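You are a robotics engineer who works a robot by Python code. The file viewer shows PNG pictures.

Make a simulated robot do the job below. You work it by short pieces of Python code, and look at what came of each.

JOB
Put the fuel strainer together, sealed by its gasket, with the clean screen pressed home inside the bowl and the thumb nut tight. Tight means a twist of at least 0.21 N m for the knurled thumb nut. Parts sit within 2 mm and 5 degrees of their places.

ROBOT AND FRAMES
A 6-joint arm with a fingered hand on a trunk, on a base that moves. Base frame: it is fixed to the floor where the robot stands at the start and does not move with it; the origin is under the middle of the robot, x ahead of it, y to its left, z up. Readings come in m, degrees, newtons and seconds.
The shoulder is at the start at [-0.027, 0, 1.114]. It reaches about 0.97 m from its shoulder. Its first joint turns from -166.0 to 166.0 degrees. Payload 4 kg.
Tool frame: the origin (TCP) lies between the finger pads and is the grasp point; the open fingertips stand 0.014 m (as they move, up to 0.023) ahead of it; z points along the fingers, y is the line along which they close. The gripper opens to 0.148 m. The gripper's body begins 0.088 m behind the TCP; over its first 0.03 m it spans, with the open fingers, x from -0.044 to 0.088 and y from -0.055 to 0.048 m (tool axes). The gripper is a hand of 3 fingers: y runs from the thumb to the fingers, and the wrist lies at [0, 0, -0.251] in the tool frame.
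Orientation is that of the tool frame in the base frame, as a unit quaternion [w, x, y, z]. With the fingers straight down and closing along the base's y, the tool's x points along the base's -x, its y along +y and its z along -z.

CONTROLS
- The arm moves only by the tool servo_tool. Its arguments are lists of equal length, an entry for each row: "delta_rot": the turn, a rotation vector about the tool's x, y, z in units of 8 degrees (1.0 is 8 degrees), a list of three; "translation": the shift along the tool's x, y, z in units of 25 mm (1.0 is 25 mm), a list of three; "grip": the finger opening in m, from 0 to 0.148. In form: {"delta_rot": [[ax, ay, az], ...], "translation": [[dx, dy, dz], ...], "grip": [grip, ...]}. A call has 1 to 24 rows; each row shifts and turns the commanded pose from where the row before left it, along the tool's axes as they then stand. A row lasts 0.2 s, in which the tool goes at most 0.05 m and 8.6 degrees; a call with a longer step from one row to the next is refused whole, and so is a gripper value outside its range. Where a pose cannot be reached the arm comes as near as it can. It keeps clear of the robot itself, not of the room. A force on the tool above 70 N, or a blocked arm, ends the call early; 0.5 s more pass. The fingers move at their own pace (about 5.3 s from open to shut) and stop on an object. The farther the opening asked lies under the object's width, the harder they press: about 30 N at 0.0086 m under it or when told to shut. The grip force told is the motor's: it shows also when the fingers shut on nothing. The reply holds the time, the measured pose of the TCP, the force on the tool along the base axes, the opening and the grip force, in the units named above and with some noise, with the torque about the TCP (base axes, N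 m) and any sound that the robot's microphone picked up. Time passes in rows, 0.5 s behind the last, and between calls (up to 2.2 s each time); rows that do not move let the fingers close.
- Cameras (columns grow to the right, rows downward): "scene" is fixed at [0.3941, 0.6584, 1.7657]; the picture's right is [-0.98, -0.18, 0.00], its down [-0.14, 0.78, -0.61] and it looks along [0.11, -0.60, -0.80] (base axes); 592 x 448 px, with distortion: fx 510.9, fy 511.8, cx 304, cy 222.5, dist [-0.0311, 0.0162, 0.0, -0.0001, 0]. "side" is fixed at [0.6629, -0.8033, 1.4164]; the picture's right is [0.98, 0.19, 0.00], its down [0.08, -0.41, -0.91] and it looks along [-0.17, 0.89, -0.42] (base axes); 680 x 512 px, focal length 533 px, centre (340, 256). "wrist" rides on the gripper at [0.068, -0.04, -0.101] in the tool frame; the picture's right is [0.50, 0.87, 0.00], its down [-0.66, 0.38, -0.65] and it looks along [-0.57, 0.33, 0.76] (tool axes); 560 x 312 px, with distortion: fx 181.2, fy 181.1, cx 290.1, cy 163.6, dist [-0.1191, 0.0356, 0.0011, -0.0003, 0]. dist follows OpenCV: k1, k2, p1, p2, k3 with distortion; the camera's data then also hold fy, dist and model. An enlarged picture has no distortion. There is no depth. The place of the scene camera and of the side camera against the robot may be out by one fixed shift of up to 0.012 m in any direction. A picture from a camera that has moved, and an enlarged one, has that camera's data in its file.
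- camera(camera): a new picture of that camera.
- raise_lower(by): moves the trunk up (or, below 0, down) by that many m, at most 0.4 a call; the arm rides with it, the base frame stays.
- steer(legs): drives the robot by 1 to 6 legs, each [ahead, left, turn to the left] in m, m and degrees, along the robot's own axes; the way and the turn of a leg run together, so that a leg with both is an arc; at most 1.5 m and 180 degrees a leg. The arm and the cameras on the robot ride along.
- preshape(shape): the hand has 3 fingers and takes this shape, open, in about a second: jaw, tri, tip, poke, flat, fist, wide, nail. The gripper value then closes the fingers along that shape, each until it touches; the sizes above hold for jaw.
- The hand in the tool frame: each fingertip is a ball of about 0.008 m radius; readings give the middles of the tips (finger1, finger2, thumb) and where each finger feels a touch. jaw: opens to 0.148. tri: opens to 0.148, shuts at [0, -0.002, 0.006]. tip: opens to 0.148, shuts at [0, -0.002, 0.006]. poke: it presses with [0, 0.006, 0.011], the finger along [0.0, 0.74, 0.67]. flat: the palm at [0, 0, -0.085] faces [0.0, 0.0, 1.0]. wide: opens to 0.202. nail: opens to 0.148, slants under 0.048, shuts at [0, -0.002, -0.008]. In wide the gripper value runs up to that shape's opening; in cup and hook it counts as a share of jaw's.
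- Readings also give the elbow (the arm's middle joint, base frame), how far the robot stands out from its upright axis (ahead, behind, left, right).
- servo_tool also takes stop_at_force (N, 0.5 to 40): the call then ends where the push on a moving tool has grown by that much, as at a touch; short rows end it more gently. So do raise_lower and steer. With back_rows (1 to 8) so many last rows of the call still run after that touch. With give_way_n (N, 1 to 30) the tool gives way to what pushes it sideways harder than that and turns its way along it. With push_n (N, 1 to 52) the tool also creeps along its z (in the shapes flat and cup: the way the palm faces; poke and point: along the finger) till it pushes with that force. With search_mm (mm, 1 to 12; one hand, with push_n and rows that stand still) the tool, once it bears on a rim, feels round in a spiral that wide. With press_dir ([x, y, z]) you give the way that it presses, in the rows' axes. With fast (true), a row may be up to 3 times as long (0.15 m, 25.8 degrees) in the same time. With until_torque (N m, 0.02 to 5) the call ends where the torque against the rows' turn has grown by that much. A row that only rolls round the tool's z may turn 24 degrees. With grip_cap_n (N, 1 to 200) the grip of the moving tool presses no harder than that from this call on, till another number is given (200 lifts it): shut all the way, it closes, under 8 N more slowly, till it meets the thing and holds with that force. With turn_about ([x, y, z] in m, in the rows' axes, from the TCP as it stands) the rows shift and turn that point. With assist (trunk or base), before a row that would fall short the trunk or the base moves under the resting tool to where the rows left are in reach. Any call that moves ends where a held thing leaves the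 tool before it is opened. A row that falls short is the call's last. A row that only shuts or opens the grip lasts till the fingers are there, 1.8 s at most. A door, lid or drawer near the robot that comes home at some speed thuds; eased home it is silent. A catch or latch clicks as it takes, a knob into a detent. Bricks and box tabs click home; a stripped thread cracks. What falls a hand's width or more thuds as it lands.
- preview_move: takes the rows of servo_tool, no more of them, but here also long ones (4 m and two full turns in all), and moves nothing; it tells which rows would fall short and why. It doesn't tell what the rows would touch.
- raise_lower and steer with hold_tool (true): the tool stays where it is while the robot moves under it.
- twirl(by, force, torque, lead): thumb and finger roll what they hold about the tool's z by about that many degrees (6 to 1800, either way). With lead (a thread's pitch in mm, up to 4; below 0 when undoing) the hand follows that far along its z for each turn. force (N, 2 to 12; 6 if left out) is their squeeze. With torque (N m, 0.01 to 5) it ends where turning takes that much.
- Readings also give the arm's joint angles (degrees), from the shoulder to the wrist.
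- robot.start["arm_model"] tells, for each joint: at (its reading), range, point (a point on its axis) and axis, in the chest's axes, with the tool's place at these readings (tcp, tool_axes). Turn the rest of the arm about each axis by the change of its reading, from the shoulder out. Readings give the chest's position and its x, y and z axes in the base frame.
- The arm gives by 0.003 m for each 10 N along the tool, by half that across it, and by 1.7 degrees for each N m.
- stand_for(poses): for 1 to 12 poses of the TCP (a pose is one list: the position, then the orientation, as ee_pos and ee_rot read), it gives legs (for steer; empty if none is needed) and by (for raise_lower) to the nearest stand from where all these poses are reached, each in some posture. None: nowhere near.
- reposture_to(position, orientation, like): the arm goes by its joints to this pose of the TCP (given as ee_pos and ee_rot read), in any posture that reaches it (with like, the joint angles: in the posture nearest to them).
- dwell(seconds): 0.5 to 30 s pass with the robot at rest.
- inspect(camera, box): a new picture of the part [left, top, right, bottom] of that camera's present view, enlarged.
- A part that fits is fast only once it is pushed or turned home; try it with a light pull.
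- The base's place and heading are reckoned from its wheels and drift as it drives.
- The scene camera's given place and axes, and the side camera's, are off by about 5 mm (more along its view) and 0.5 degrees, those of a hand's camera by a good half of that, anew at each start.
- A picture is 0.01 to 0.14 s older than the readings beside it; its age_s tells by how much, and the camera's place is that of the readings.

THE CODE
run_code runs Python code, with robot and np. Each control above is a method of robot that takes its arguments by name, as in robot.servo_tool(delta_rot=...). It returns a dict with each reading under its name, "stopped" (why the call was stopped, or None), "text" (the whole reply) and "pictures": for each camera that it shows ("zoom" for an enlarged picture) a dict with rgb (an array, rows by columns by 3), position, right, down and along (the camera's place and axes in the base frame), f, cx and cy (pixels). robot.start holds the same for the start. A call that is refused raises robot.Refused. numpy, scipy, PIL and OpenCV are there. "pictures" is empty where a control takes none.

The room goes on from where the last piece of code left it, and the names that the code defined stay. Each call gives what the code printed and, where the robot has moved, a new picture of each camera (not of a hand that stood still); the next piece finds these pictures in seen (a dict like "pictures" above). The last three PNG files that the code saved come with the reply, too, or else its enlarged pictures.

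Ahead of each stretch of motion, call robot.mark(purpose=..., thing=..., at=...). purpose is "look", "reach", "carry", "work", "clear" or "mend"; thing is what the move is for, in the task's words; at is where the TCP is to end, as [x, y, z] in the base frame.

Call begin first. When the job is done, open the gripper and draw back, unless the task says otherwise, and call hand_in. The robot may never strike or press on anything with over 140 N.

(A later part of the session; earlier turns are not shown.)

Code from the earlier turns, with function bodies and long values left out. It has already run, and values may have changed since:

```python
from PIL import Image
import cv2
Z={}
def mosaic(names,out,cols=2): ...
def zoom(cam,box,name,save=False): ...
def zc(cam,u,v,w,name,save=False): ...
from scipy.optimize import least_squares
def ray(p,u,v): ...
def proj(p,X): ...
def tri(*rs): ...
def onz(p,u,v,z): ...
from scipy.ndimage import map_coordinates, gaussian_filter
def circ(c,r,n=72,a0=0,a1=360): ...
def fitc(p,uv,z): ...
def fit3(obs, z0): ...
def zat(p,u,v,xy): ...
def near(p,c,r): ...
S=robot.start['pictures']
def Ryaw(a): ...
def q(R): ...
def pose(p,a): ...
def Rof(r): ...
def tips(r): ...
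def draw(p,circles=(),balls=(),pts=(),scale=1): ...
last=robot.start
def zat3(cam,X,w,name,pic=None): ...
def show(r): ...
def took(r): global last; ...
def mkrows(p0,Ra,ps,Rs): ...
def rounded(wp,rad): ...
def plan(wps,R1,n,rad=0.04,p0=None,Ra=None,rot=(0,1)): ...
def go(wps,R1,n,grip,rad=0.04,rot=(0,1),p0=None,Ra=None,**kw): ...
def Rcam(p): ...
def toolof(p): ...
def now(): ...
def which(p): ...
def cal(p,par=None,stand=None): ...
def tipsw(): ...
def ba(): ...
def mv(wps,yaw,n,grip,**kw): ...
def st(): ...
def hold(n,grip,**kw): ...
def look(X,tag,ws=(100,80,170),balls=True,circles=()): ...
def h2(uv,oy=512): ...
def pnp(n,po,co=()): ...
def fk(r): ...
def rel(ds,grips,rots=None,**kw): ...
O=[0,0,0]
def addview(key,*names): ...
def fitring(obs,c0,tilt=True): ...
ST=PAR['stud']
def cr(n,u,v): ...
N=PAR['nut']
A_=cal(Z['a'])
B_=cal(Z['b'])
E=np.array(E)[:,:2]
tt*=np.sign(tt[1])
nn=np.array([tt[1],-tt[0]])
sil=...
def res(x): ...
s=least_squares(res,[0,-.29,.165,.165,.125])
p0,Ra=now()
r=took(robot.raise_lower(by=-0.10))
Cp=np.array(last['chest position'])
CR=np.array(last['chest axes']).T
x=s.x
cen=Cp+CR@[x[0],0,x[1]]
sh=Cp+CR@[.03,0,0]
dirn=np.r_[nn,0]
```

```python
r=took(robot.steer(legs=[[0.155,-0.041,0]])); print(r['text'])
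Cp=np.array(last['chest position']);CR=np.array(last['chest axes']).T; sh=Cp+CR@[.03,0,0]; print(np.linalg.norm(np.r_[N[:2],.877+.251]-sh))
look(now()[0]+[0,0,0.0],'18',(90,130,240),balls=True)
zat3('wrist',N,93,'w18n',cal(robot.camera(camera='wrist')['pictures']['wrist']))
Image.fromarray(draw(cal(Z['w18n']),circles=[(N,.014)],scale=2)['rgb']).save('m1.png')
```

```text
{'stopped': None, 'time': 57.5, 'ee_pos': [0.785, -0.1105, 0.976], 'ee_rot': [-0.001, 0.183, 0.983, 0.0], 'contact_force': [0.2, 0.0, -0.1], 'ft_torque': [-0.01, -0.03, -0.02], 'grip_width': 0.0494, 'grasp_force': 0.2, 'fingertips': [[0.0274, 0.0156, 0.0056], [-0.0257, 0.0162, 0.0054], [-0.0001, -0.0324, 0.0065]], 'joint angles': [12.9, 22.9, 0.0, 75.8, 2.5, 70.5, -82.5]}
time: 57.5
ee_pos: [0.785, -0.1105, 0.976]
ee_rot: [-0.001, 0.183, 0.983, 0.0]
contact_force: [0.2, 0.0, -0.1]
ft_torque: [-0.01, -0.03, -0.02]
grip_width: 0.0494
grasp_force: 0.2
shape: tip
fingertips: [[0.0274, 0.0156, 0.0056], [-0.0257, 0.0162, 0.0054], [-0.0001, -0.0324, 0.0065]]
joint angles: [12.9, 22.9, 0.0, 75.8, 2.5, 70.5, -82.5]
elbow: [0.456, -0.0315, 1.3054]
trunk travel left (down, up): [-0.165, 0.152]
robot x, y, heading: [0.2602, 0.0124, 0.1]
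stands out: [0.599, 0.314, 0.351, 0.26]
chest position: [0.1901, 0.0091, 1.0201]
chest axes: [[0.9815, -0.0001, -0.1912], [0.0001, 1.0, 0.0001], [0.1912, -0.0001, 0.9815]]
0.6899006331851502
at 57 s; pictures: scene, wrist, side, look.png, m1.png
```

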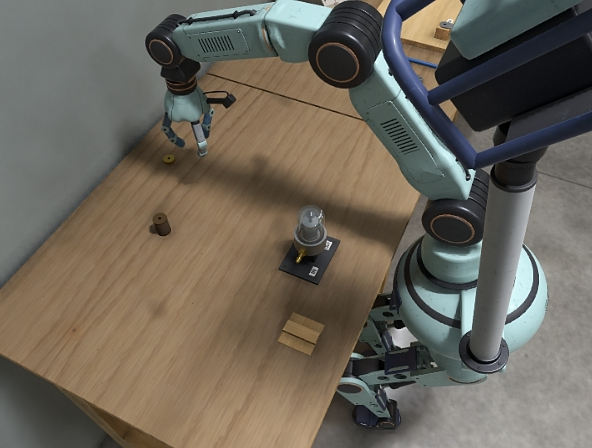

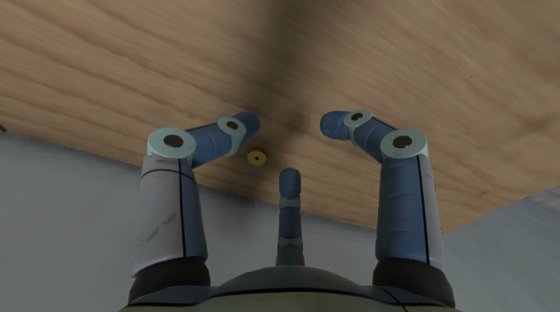

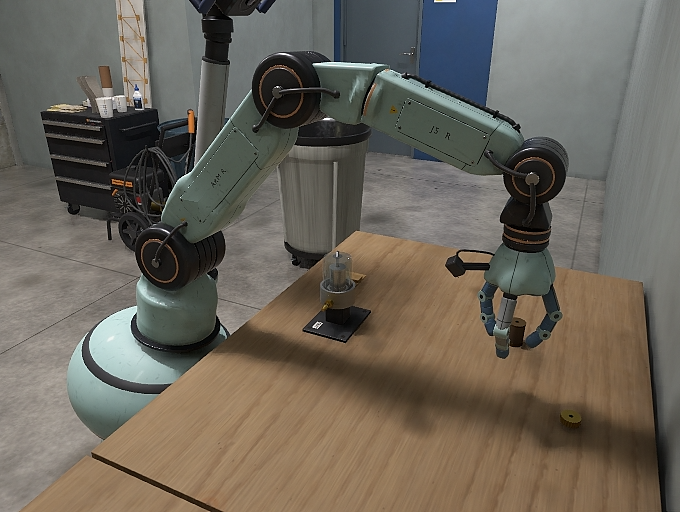

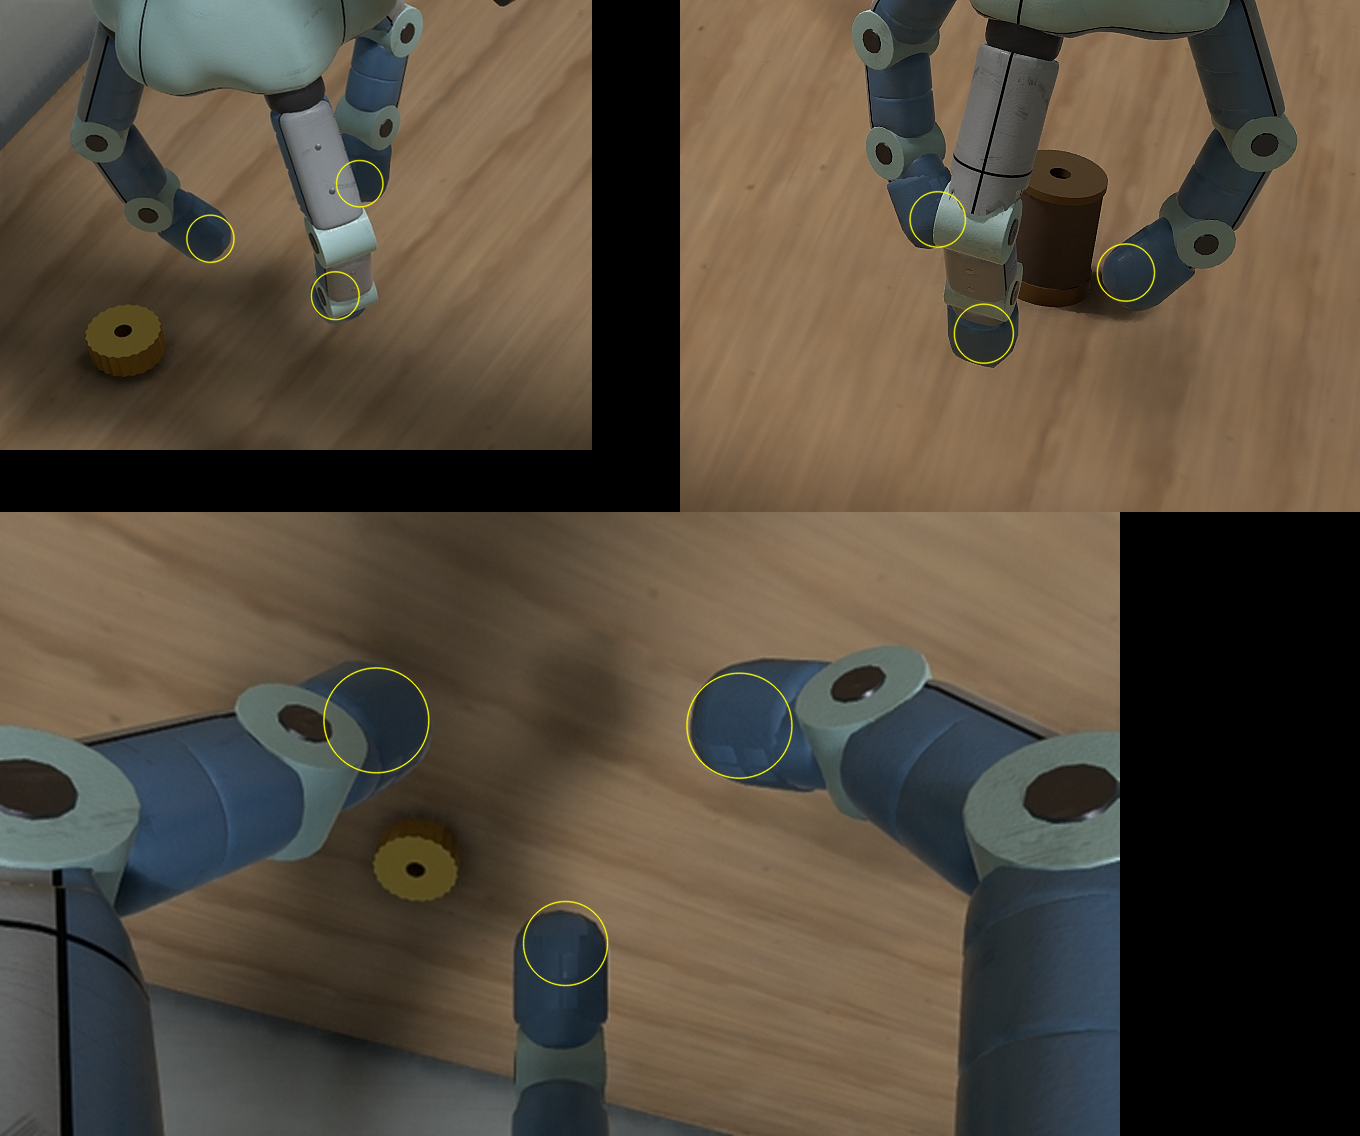

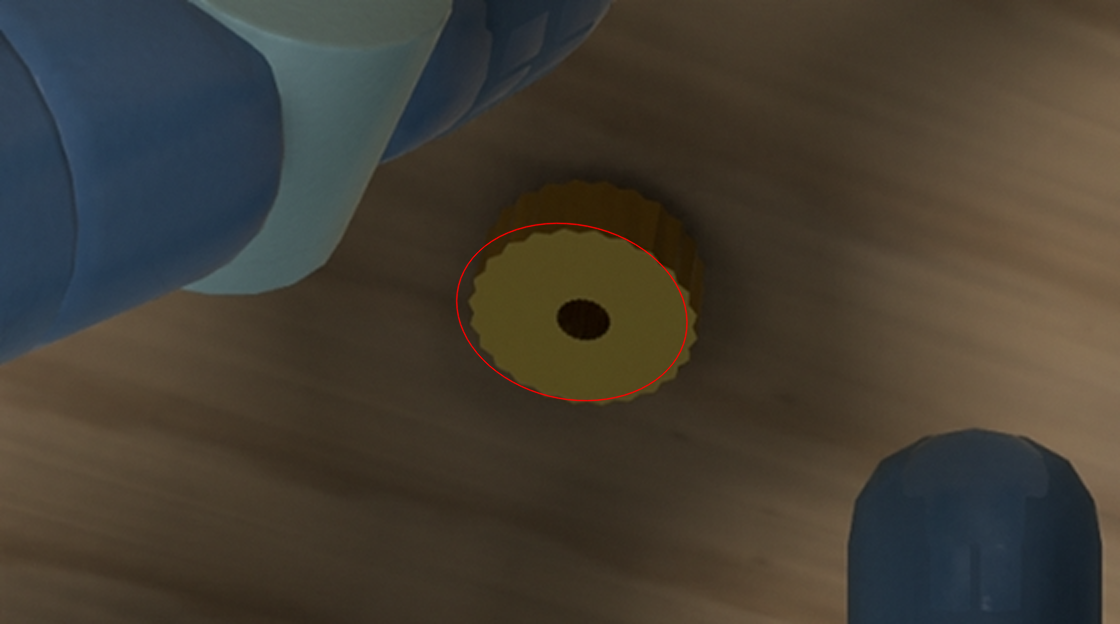

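```python
Nw=onz(cal(Z['w18n']),*h2([(583.5,319)],0)[0],N[2]); print(Nw)
r=mv([[Nw[0],Nw[1],.925],[Nw[0],Nw[1],0.8805]],-21,13,.045,rad=0.03)
look(N,'19',(70,100,170),balls=True,circles=[(N,.014)])
```

```text
[ 0.883  -0.1428  0.8749]
{'stopped': None, 'time': 60.3, 'ee_pos': [0.8827, -0.1421, 0.8802], 'ee_rot': [-0.001, 0.183, 0.983, 0.0], 'contact_force': [0.2, 0.2, -0.3], 'ft_torque': [0.03, 0.03, -0.02], 'grip_width': 0.0437, 'grasp_force': 0.1, 'fingertips': [[0.0258, 0.0144, 0.0057], [-0.0265, 0.0148, 0.006], [-0.0005, -0.03, 0.0065]], 'joint angles': [13.4, 46.6, 0.0, 47.8, 2.6, 74.8, -82.8], "joints allow a turn about the tool's z of": [250.0, -90.0]}
pose [ 0.8824 -0.1422  0.8812] z axis [ 0.0004  0.0003 -1.    ] yaw -21.12
at 60 s; pictures: scene, wrist, side, look.png
```

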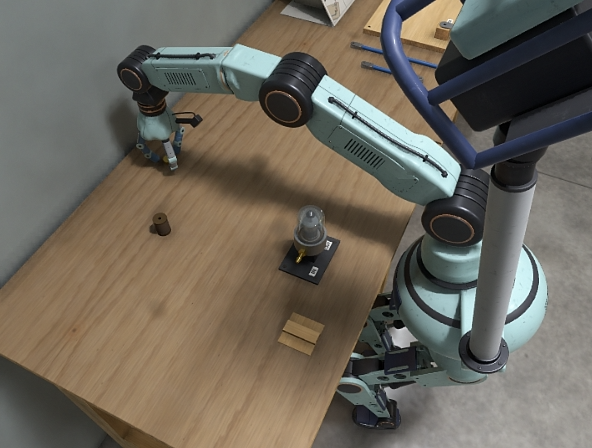

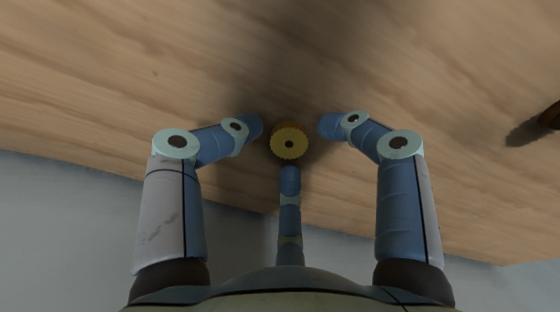

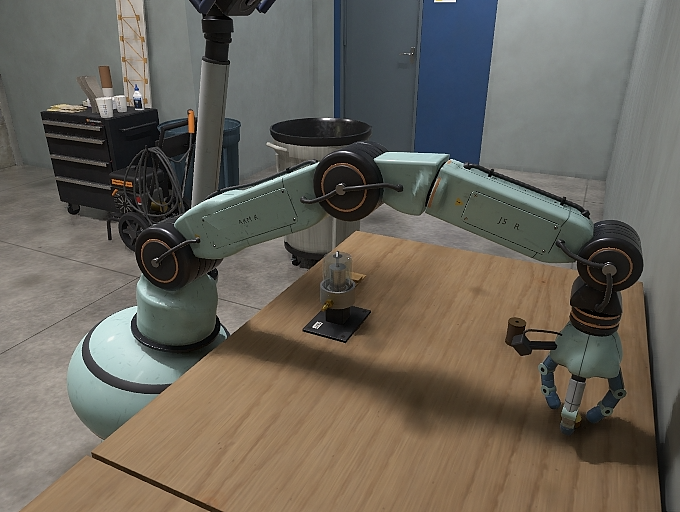

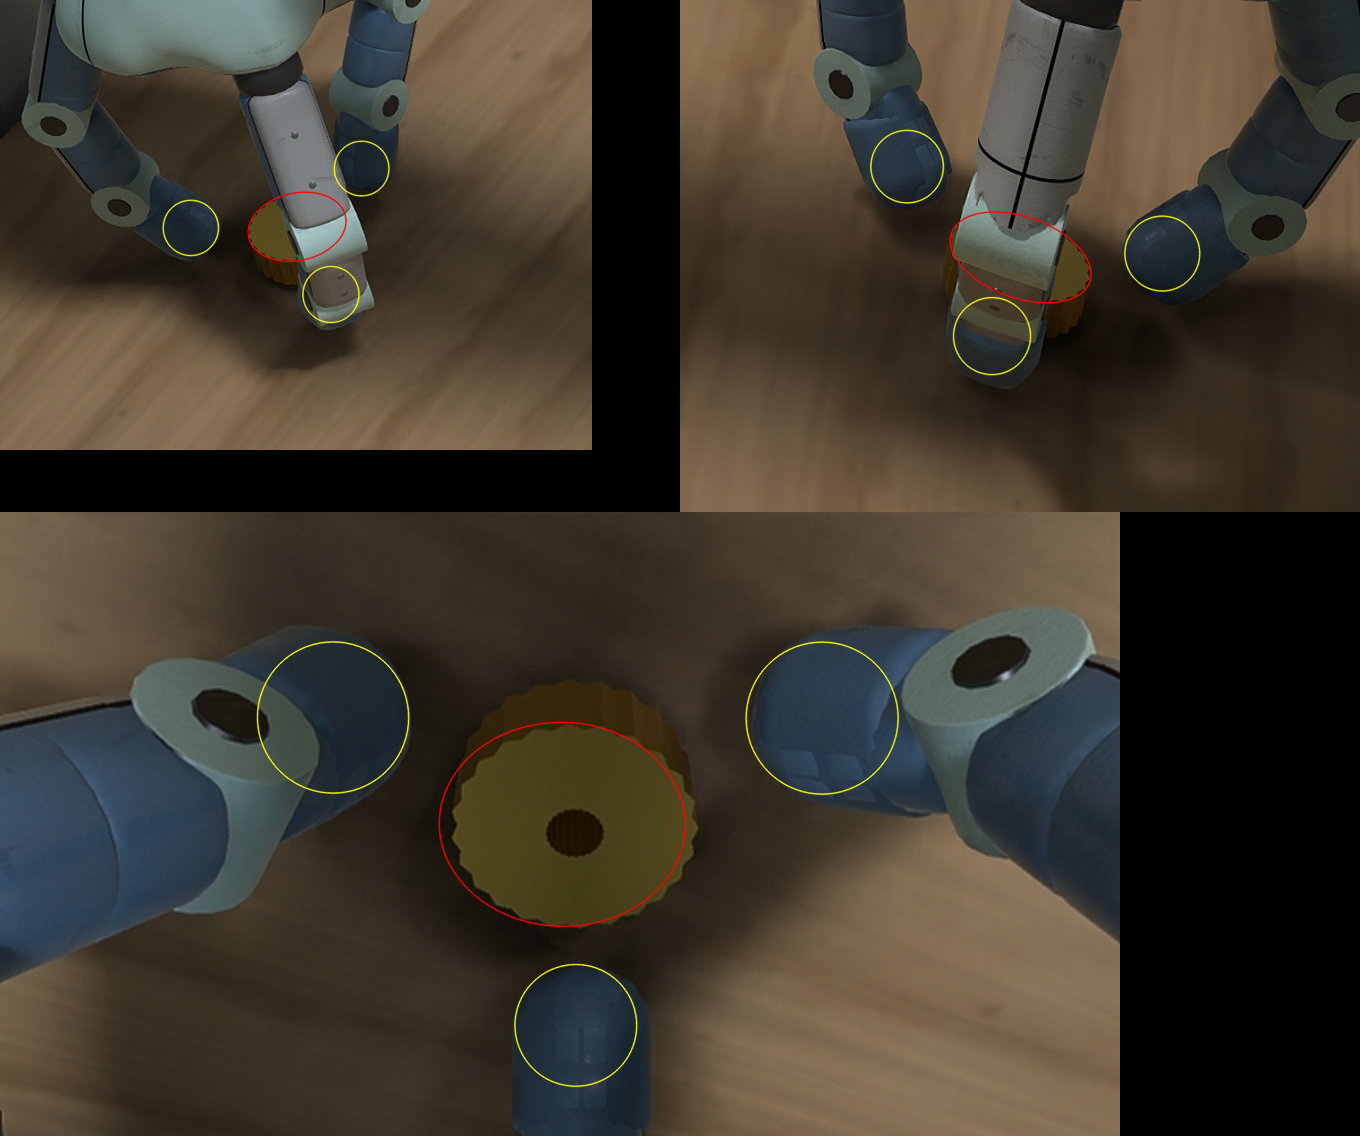

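```python
r=rel([[0,-.3,-2.2],[0,-.2,-1.6],O,O],[.045,.045,.018,.018],grip_cap_n=10)
look(N,'20',(70,100,170),balls=True,circles=[(N,.014)])
```

```text
{'stopped': None, 'time': 62.0, 'ee_pos': [0.8826, -0.1425, 0.8765], 'ee_rot': [-0.001, 0.183, 0.983, 0.0], 'contact_force': [-0.1, 0.0, -0.2], 'mean force': [-0.25, -0.03, 0.13], 'ft_torque': [-0.03, -0.03, 0.02], 'grip_width': 0.0249, 'grasp_force': 6.7, 'fingertips': [[0.0164, 0.0103, 0.0047], [-0.0164, 0.0084, 0.0053], [0.0, -0.0193, 0.0058]], 'touch': [[0.0108, 0.0077, 0.0047], [-0.0118, 0.0063, 0.0046], [-0.0006, -0.013, 0.0055]], 'joint angles': [13.5, 46.8, 0.0, 48.0, 2.6, 74.4, -82.9], "joints allow a turn about the tool's z of": [250.0, -90.0]}
pose [ 0.8843 -0.143   0.8773] z axis [ 0.0009 -0.0006 -1.    ] yaw -21.25
at 62 s; pictures: scene, wrist, side, look.png
```

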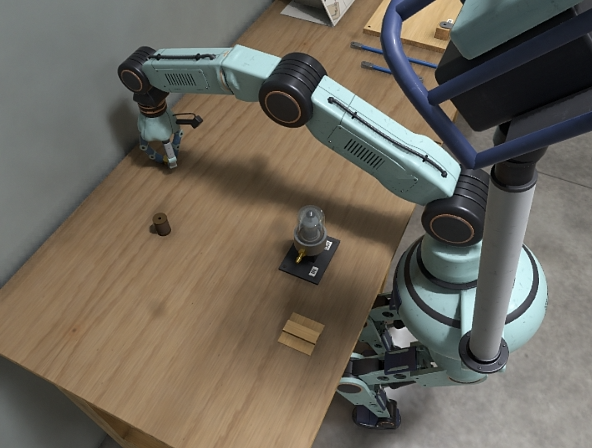

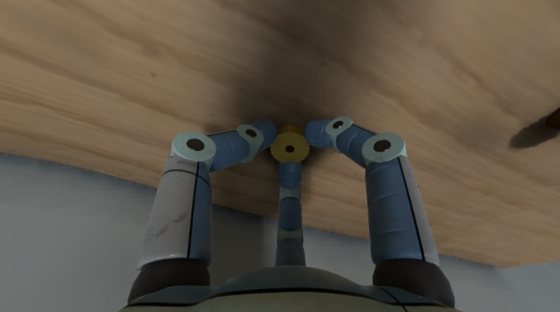

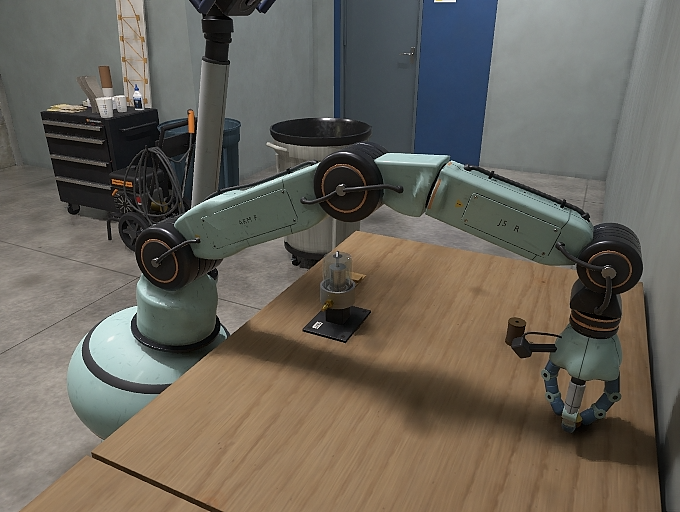

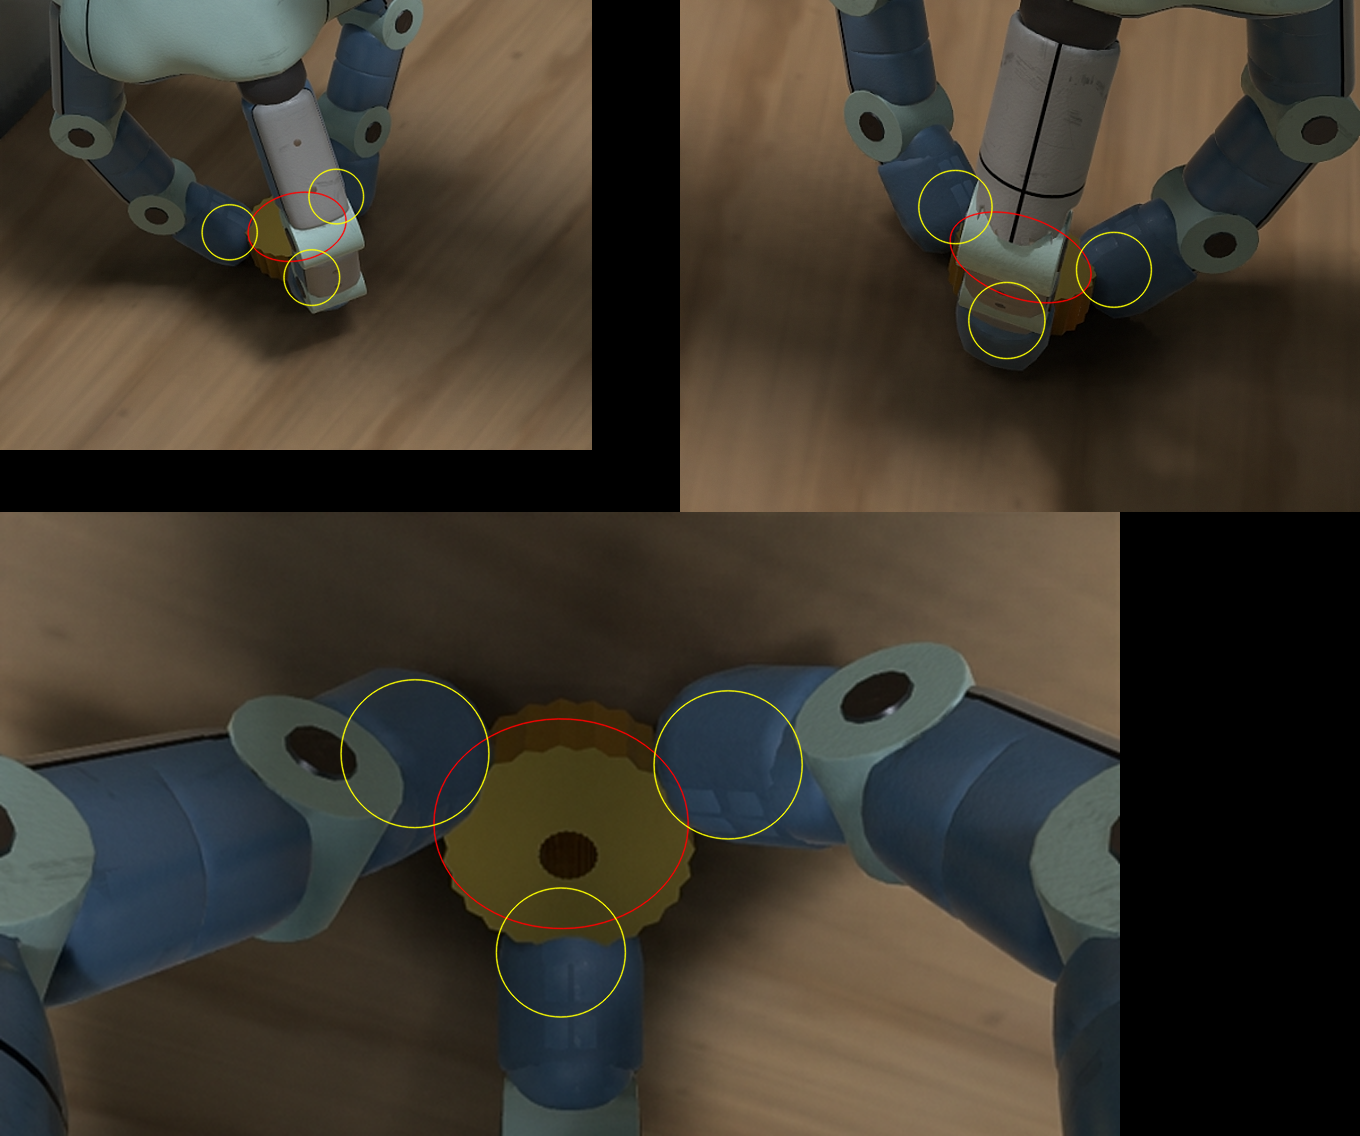

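```python
robot.mark(purpose='carry',thing='thumb nut',at=[0.497,0.066,1.025])
p=now()[0]
r=mv([[p[0],p[1],.96],[.62,.0,1.085],[.4972,.0662,1.085],[.4972,.0662,1.035]],-21,24,.018,rad=0.05)
zt=now()[0][2]-.001
look(ST+[0,0,.005],'21',(70,80,200),balls=False,circles=[(np.r_[ST[:2],zt],.014),(np.r_[ST[:2],1.0012],.0092)])
```

```text
{'stopped': None, 'time': 67.2, 'ee_pos': [0.4932, 0.0644, 1.0339], 'ee_rot': [0.0, 0.183, 0.983, 0.0], 'contact_force': [0.0, -0.6, 0.1], 'ft_torque': [0.01, 0.0, 0.0], 'grip_width': 0.0253, 'grasp_force': 7.0, 'fingertips': [[0.0166, 0.0105, 0.0057], [-0.0166, 0.0103, 0.0049], [0.0, -0.0193, 0.0058]], 'touch': [[0.0112, 0.0078, 0.0058], [-0.0115, 0.0056, 0.0048], [-0.0012, -0.013, 0.0048]], 'joint angles': [-14.7, -24.4, 0.0, 127.2, -3.1, 66.6, -53.3], "joints allow a turn about the tool's z of": [220.0, -110.0]}
pose [0.4951 0.0641 1.0343] z axis [ 0.0016  0.0004 -1.    ] yaw -21.06
at 67 s; pictures: scene, wrist, side, look.png
```

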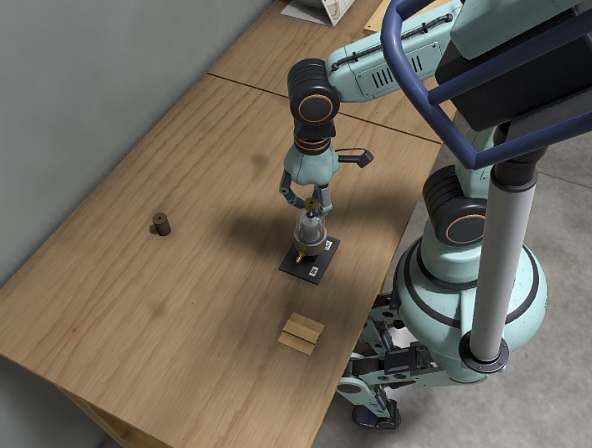

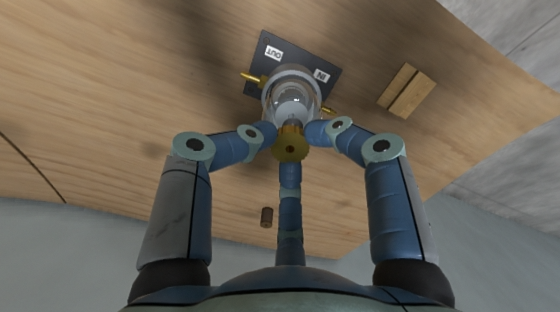

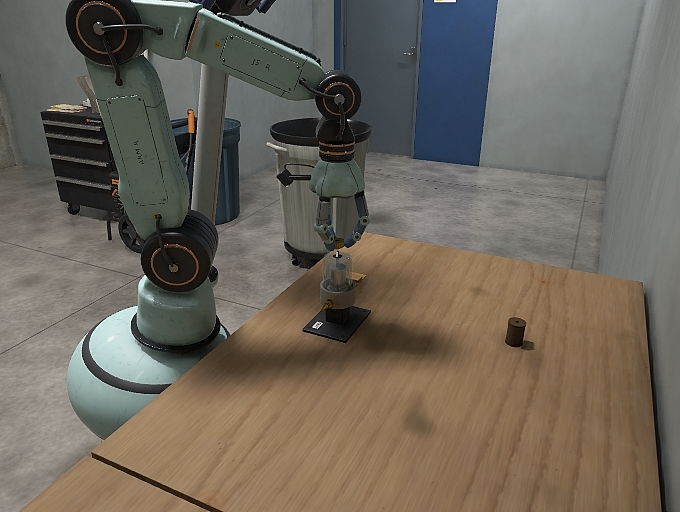

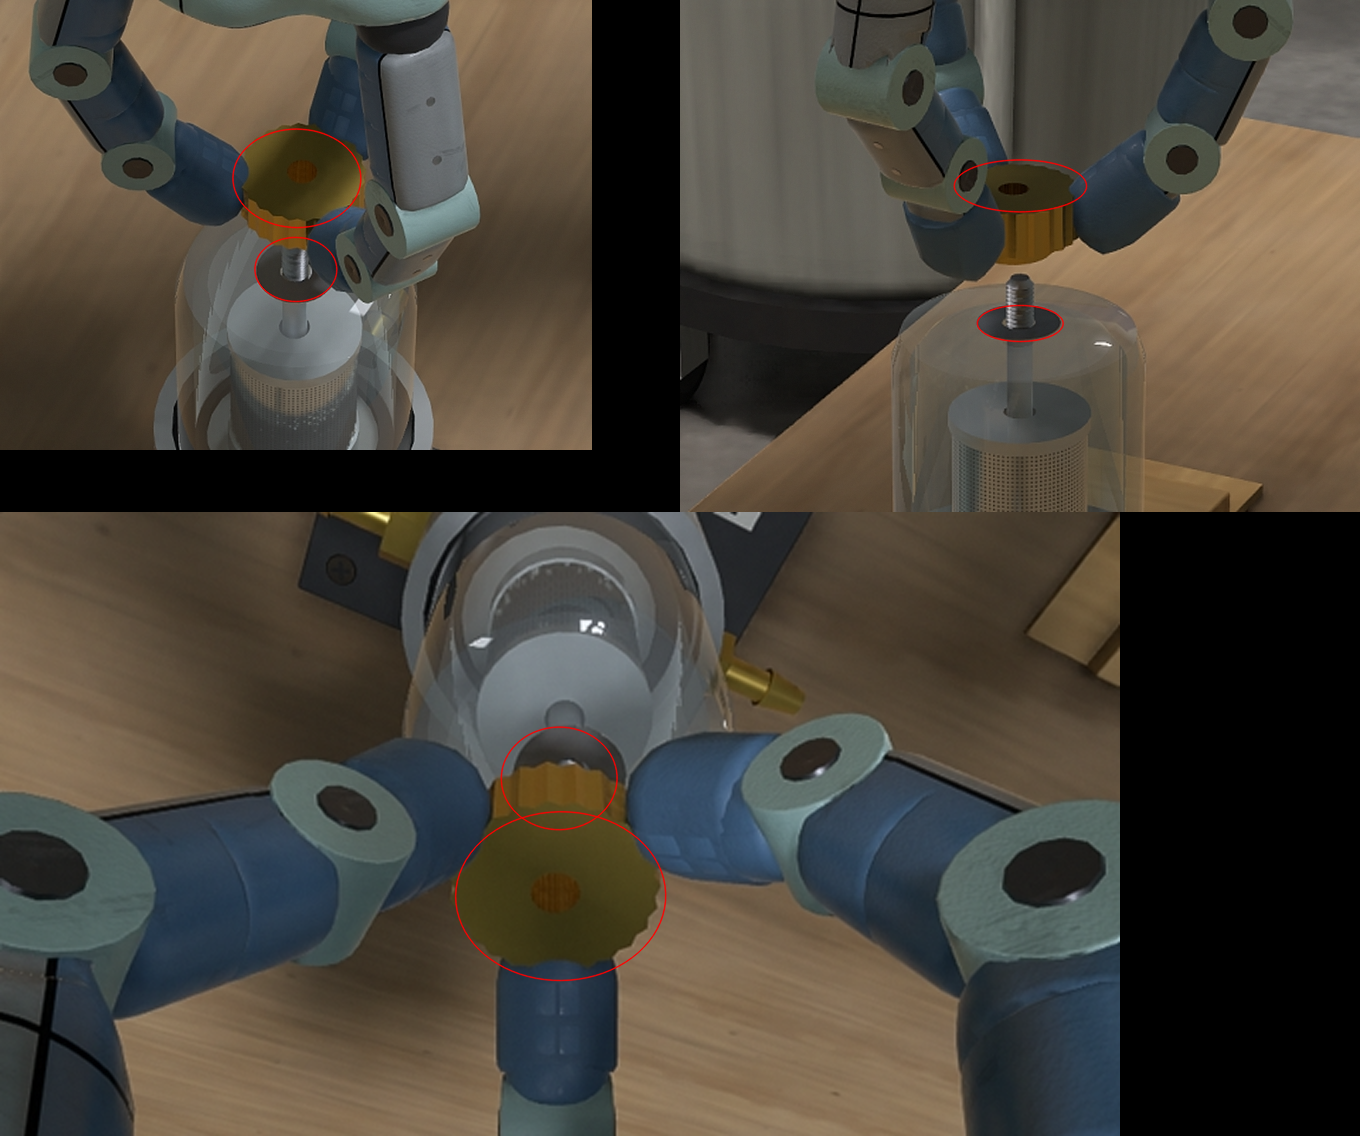

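```python
X,e=tri(cr('a21',302,171.5),cr('b21',333,188.5)); off=(X-ST)*1000; print(X,off,np.array(e)*1000)
def big(X,tag,circles=(),ws=(40,40,93),gam=.7):
    out=[]
    for cam,w,l in zip(('scene','side','wrist'),ws,'abw'):
        p=zat3(cam,X,w,l+tag,cal(robot.camera(camera=cam)['pictures'][cam])); p=dict(p,rgb=(255*(p['rgb']/255.)**gam).astype(np.uint8))
        out.append(draw(cal(p),circles=circles,scale=2 if cam=='wrist' else 1)['rgb'])
    M=np.zeros((512+out[2].shape[0],1360,3),np.uint8)
    M[:out[0].shape[0],:out[0].shape[1]]=out[0]; M[:out[1].shape[0],680:680+out[1].shape[1]]=out[1]; M[512:,:out[2].shape[1]]=out[2]
    Image.fromarray(M).save('big.png')
big(X-[0,0,.012],'22',[(X,.014),(X,.0032),(X-[0,0,.010],.014)])
im=Z['sd_h2']['rgb'][15:100,315:362]; Image.fromarray(cv2.resize(im,None,fx=8,fy=8,interpolation=cv2.INTER_CUBIC)).save('m1.png')
pr=Z['sd_h2']['rgb'][34:84,333:343].astype(float).mean((1,2)); F=np.abs(np.fft.rfft((pr-gaussian_filter(pr,3))*np.hanning(len(pr)),1024)); per=1024/F.argmax()
pp=cal(Z['sd_h2']); print('pitch mm',per/abs(proj(pp,ST)[0,1]-proj(pp,ST-[0,0,.001])[0,1]))
```

```text
[0.4959 0.0633 1.0333] [-1.0133 -1.9396 21.3935] [[-0.0982 -0.0183  0.0019]
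 [ 0.0982  0.0183 -0.0019]]
pitch mm 0.9932662967204255
at 67 s; pictures: big.png, m1.png
```

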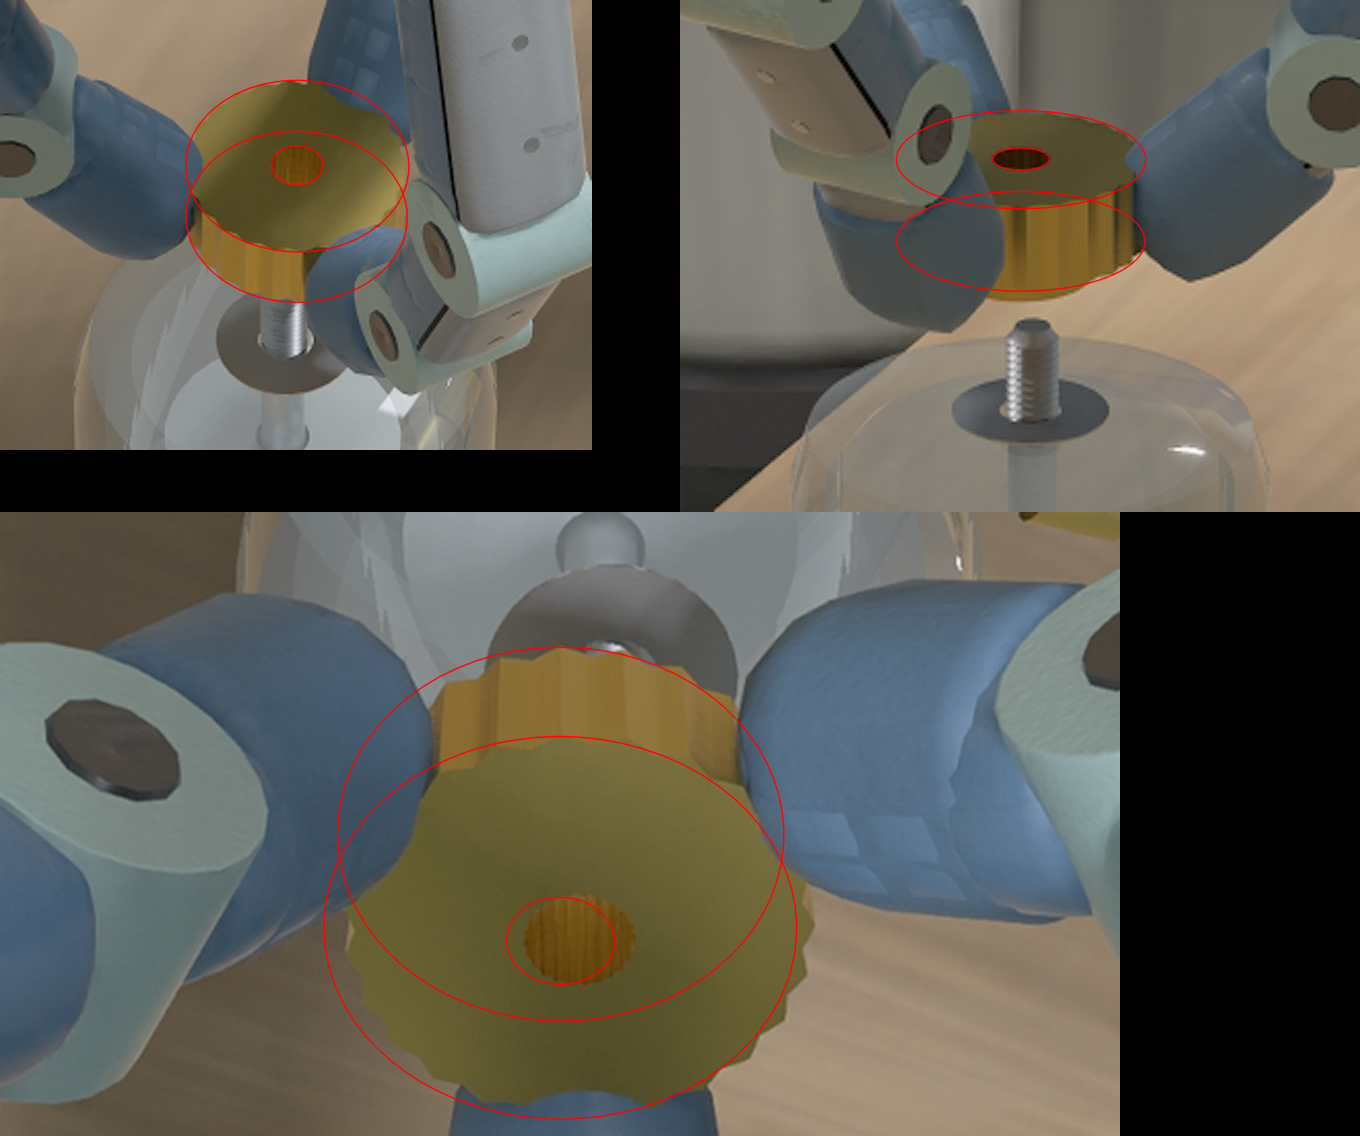

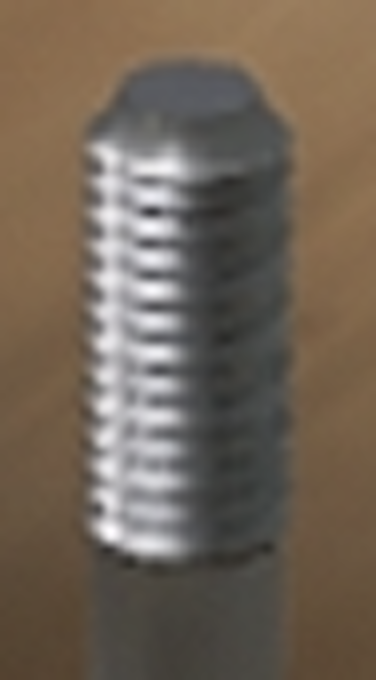

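```python
r=rel([[.5,1.0,-2.5],[.5,.95,-2.5],[0,0,-2]],.018,stop_at_force=3)
Xe=np.r_[ST[:2],X[2]-.007]
big(Xe-[0,0,.010],'23',[(Xe,.014),(Xe,.0032),(Xe-[0,0,.010],.014)])
```

```text
{'stopped': None, 'time': 68.2, 'ee_pos': [0.4949, 0.0667, 1.027], 'ee_rot': [-0.001, 0.183, 0.983, -0.001], 'contact_force': [0.4, -0.4, -0.4], 'ft_torque': [0.02, 0.0, -0.02], 'grip_width': 0.0253, 'grasp_force': 7.0, 'fingertips': [[0.0166, 0.0105, 0.0057], [-0.0166, 0.0103, 0.0049], [0.0, -0.0193, 0.0058]], 'touch': [[0.0108, 0.0078, 0.006], [-0.0116, 0.0063, 0.0051], [-0.0013, -0.0127, 0.0042]], 'joint angles': [-15.1, -23.8, 0.0, 127.9, -3.2, 65.3, -52.8], "joints allow a turn about the tool's z of": [220.0, -120.0]}
pose [0.4964 0.0657 1.0266] z axis [-0.0006 -0.0004 -1.    ] yaw -21.11
at 68 s; pictures: scene, wrist, side, big.png
```

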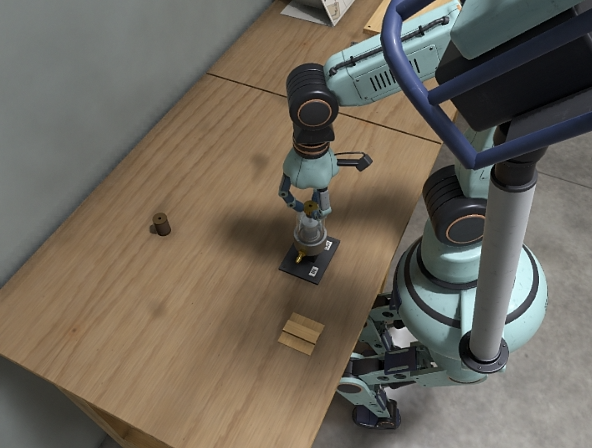

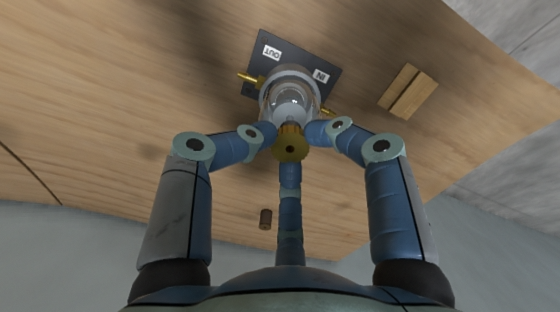

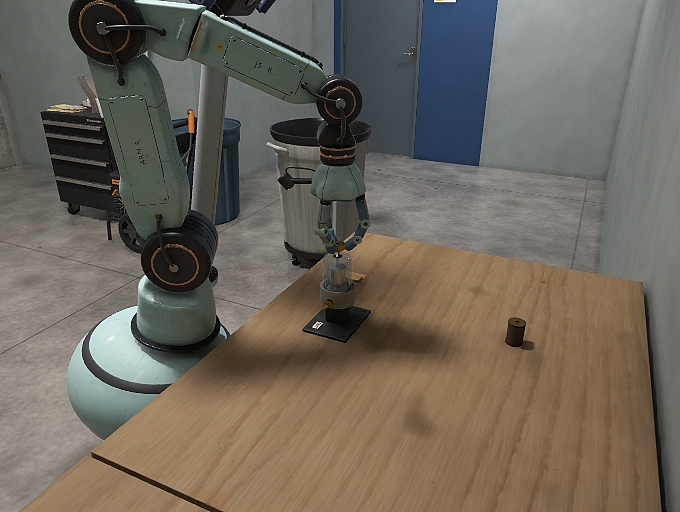

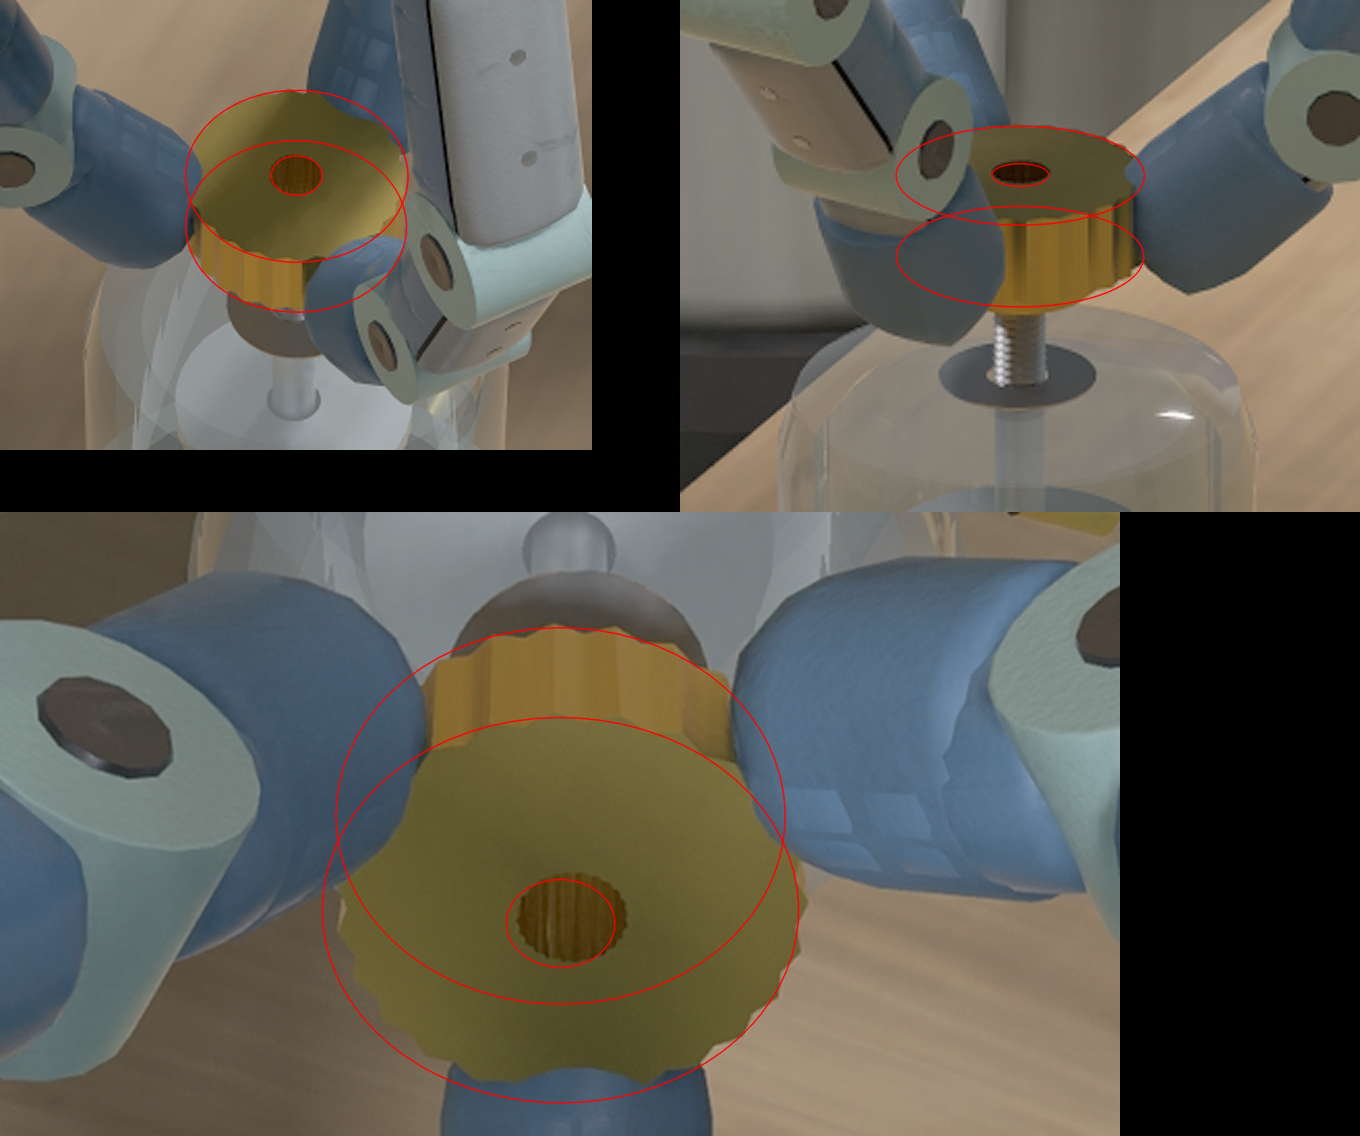

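```python
r=rel([[0,.1,-1]]+[[0,0,-1]]*7,.018,stop_at_force=3)
def nutpos(tag,z):
    Xe=np.r_[ST[:2],z]; big(Xe-[0,0,.008],tag,[(Xe,.014),(Xe,.0032)])
nutpos('24',now()[0][2]-.0005)
```

```text
{'stopped': None, 'time': 70.0, 'ee_pos': [0.4953, 0.066, 1.0204], 'ee_rot': [-0.001, 0.183, 0.983, 0.0], 'contact_force': [-0.3, 1.0, 1.6], 'ft_torque': [-0.01, -0.01, 0.01], 'grip_width': 0.0255, 'grasp_force': 6.7, 'fingertips': [[0.0171, 0.0087, 0.0047], [-0.0161, 0.0091, 0.0054], [0.0, -0.0193, 0.0058]], 'touch': [[0.0109, 0.0081, 0.0055], [-0.012, 0.0062, 0.0056], [-0.0017, -0.0128, 0.0049]], 'joint angles': [-15.0, -23.4, 0.0, 128.8, -3.2, 64.0, -52.9], "joints allow a turn about the tool's z of": [220.0, -120.0]}
pose [0.4956 0.0656 1.0197] z axis [-0.0005 -0.0005 -1.    ] yaw -21.05
at 70 s; pictures: scene, wrist, side, big.png
```

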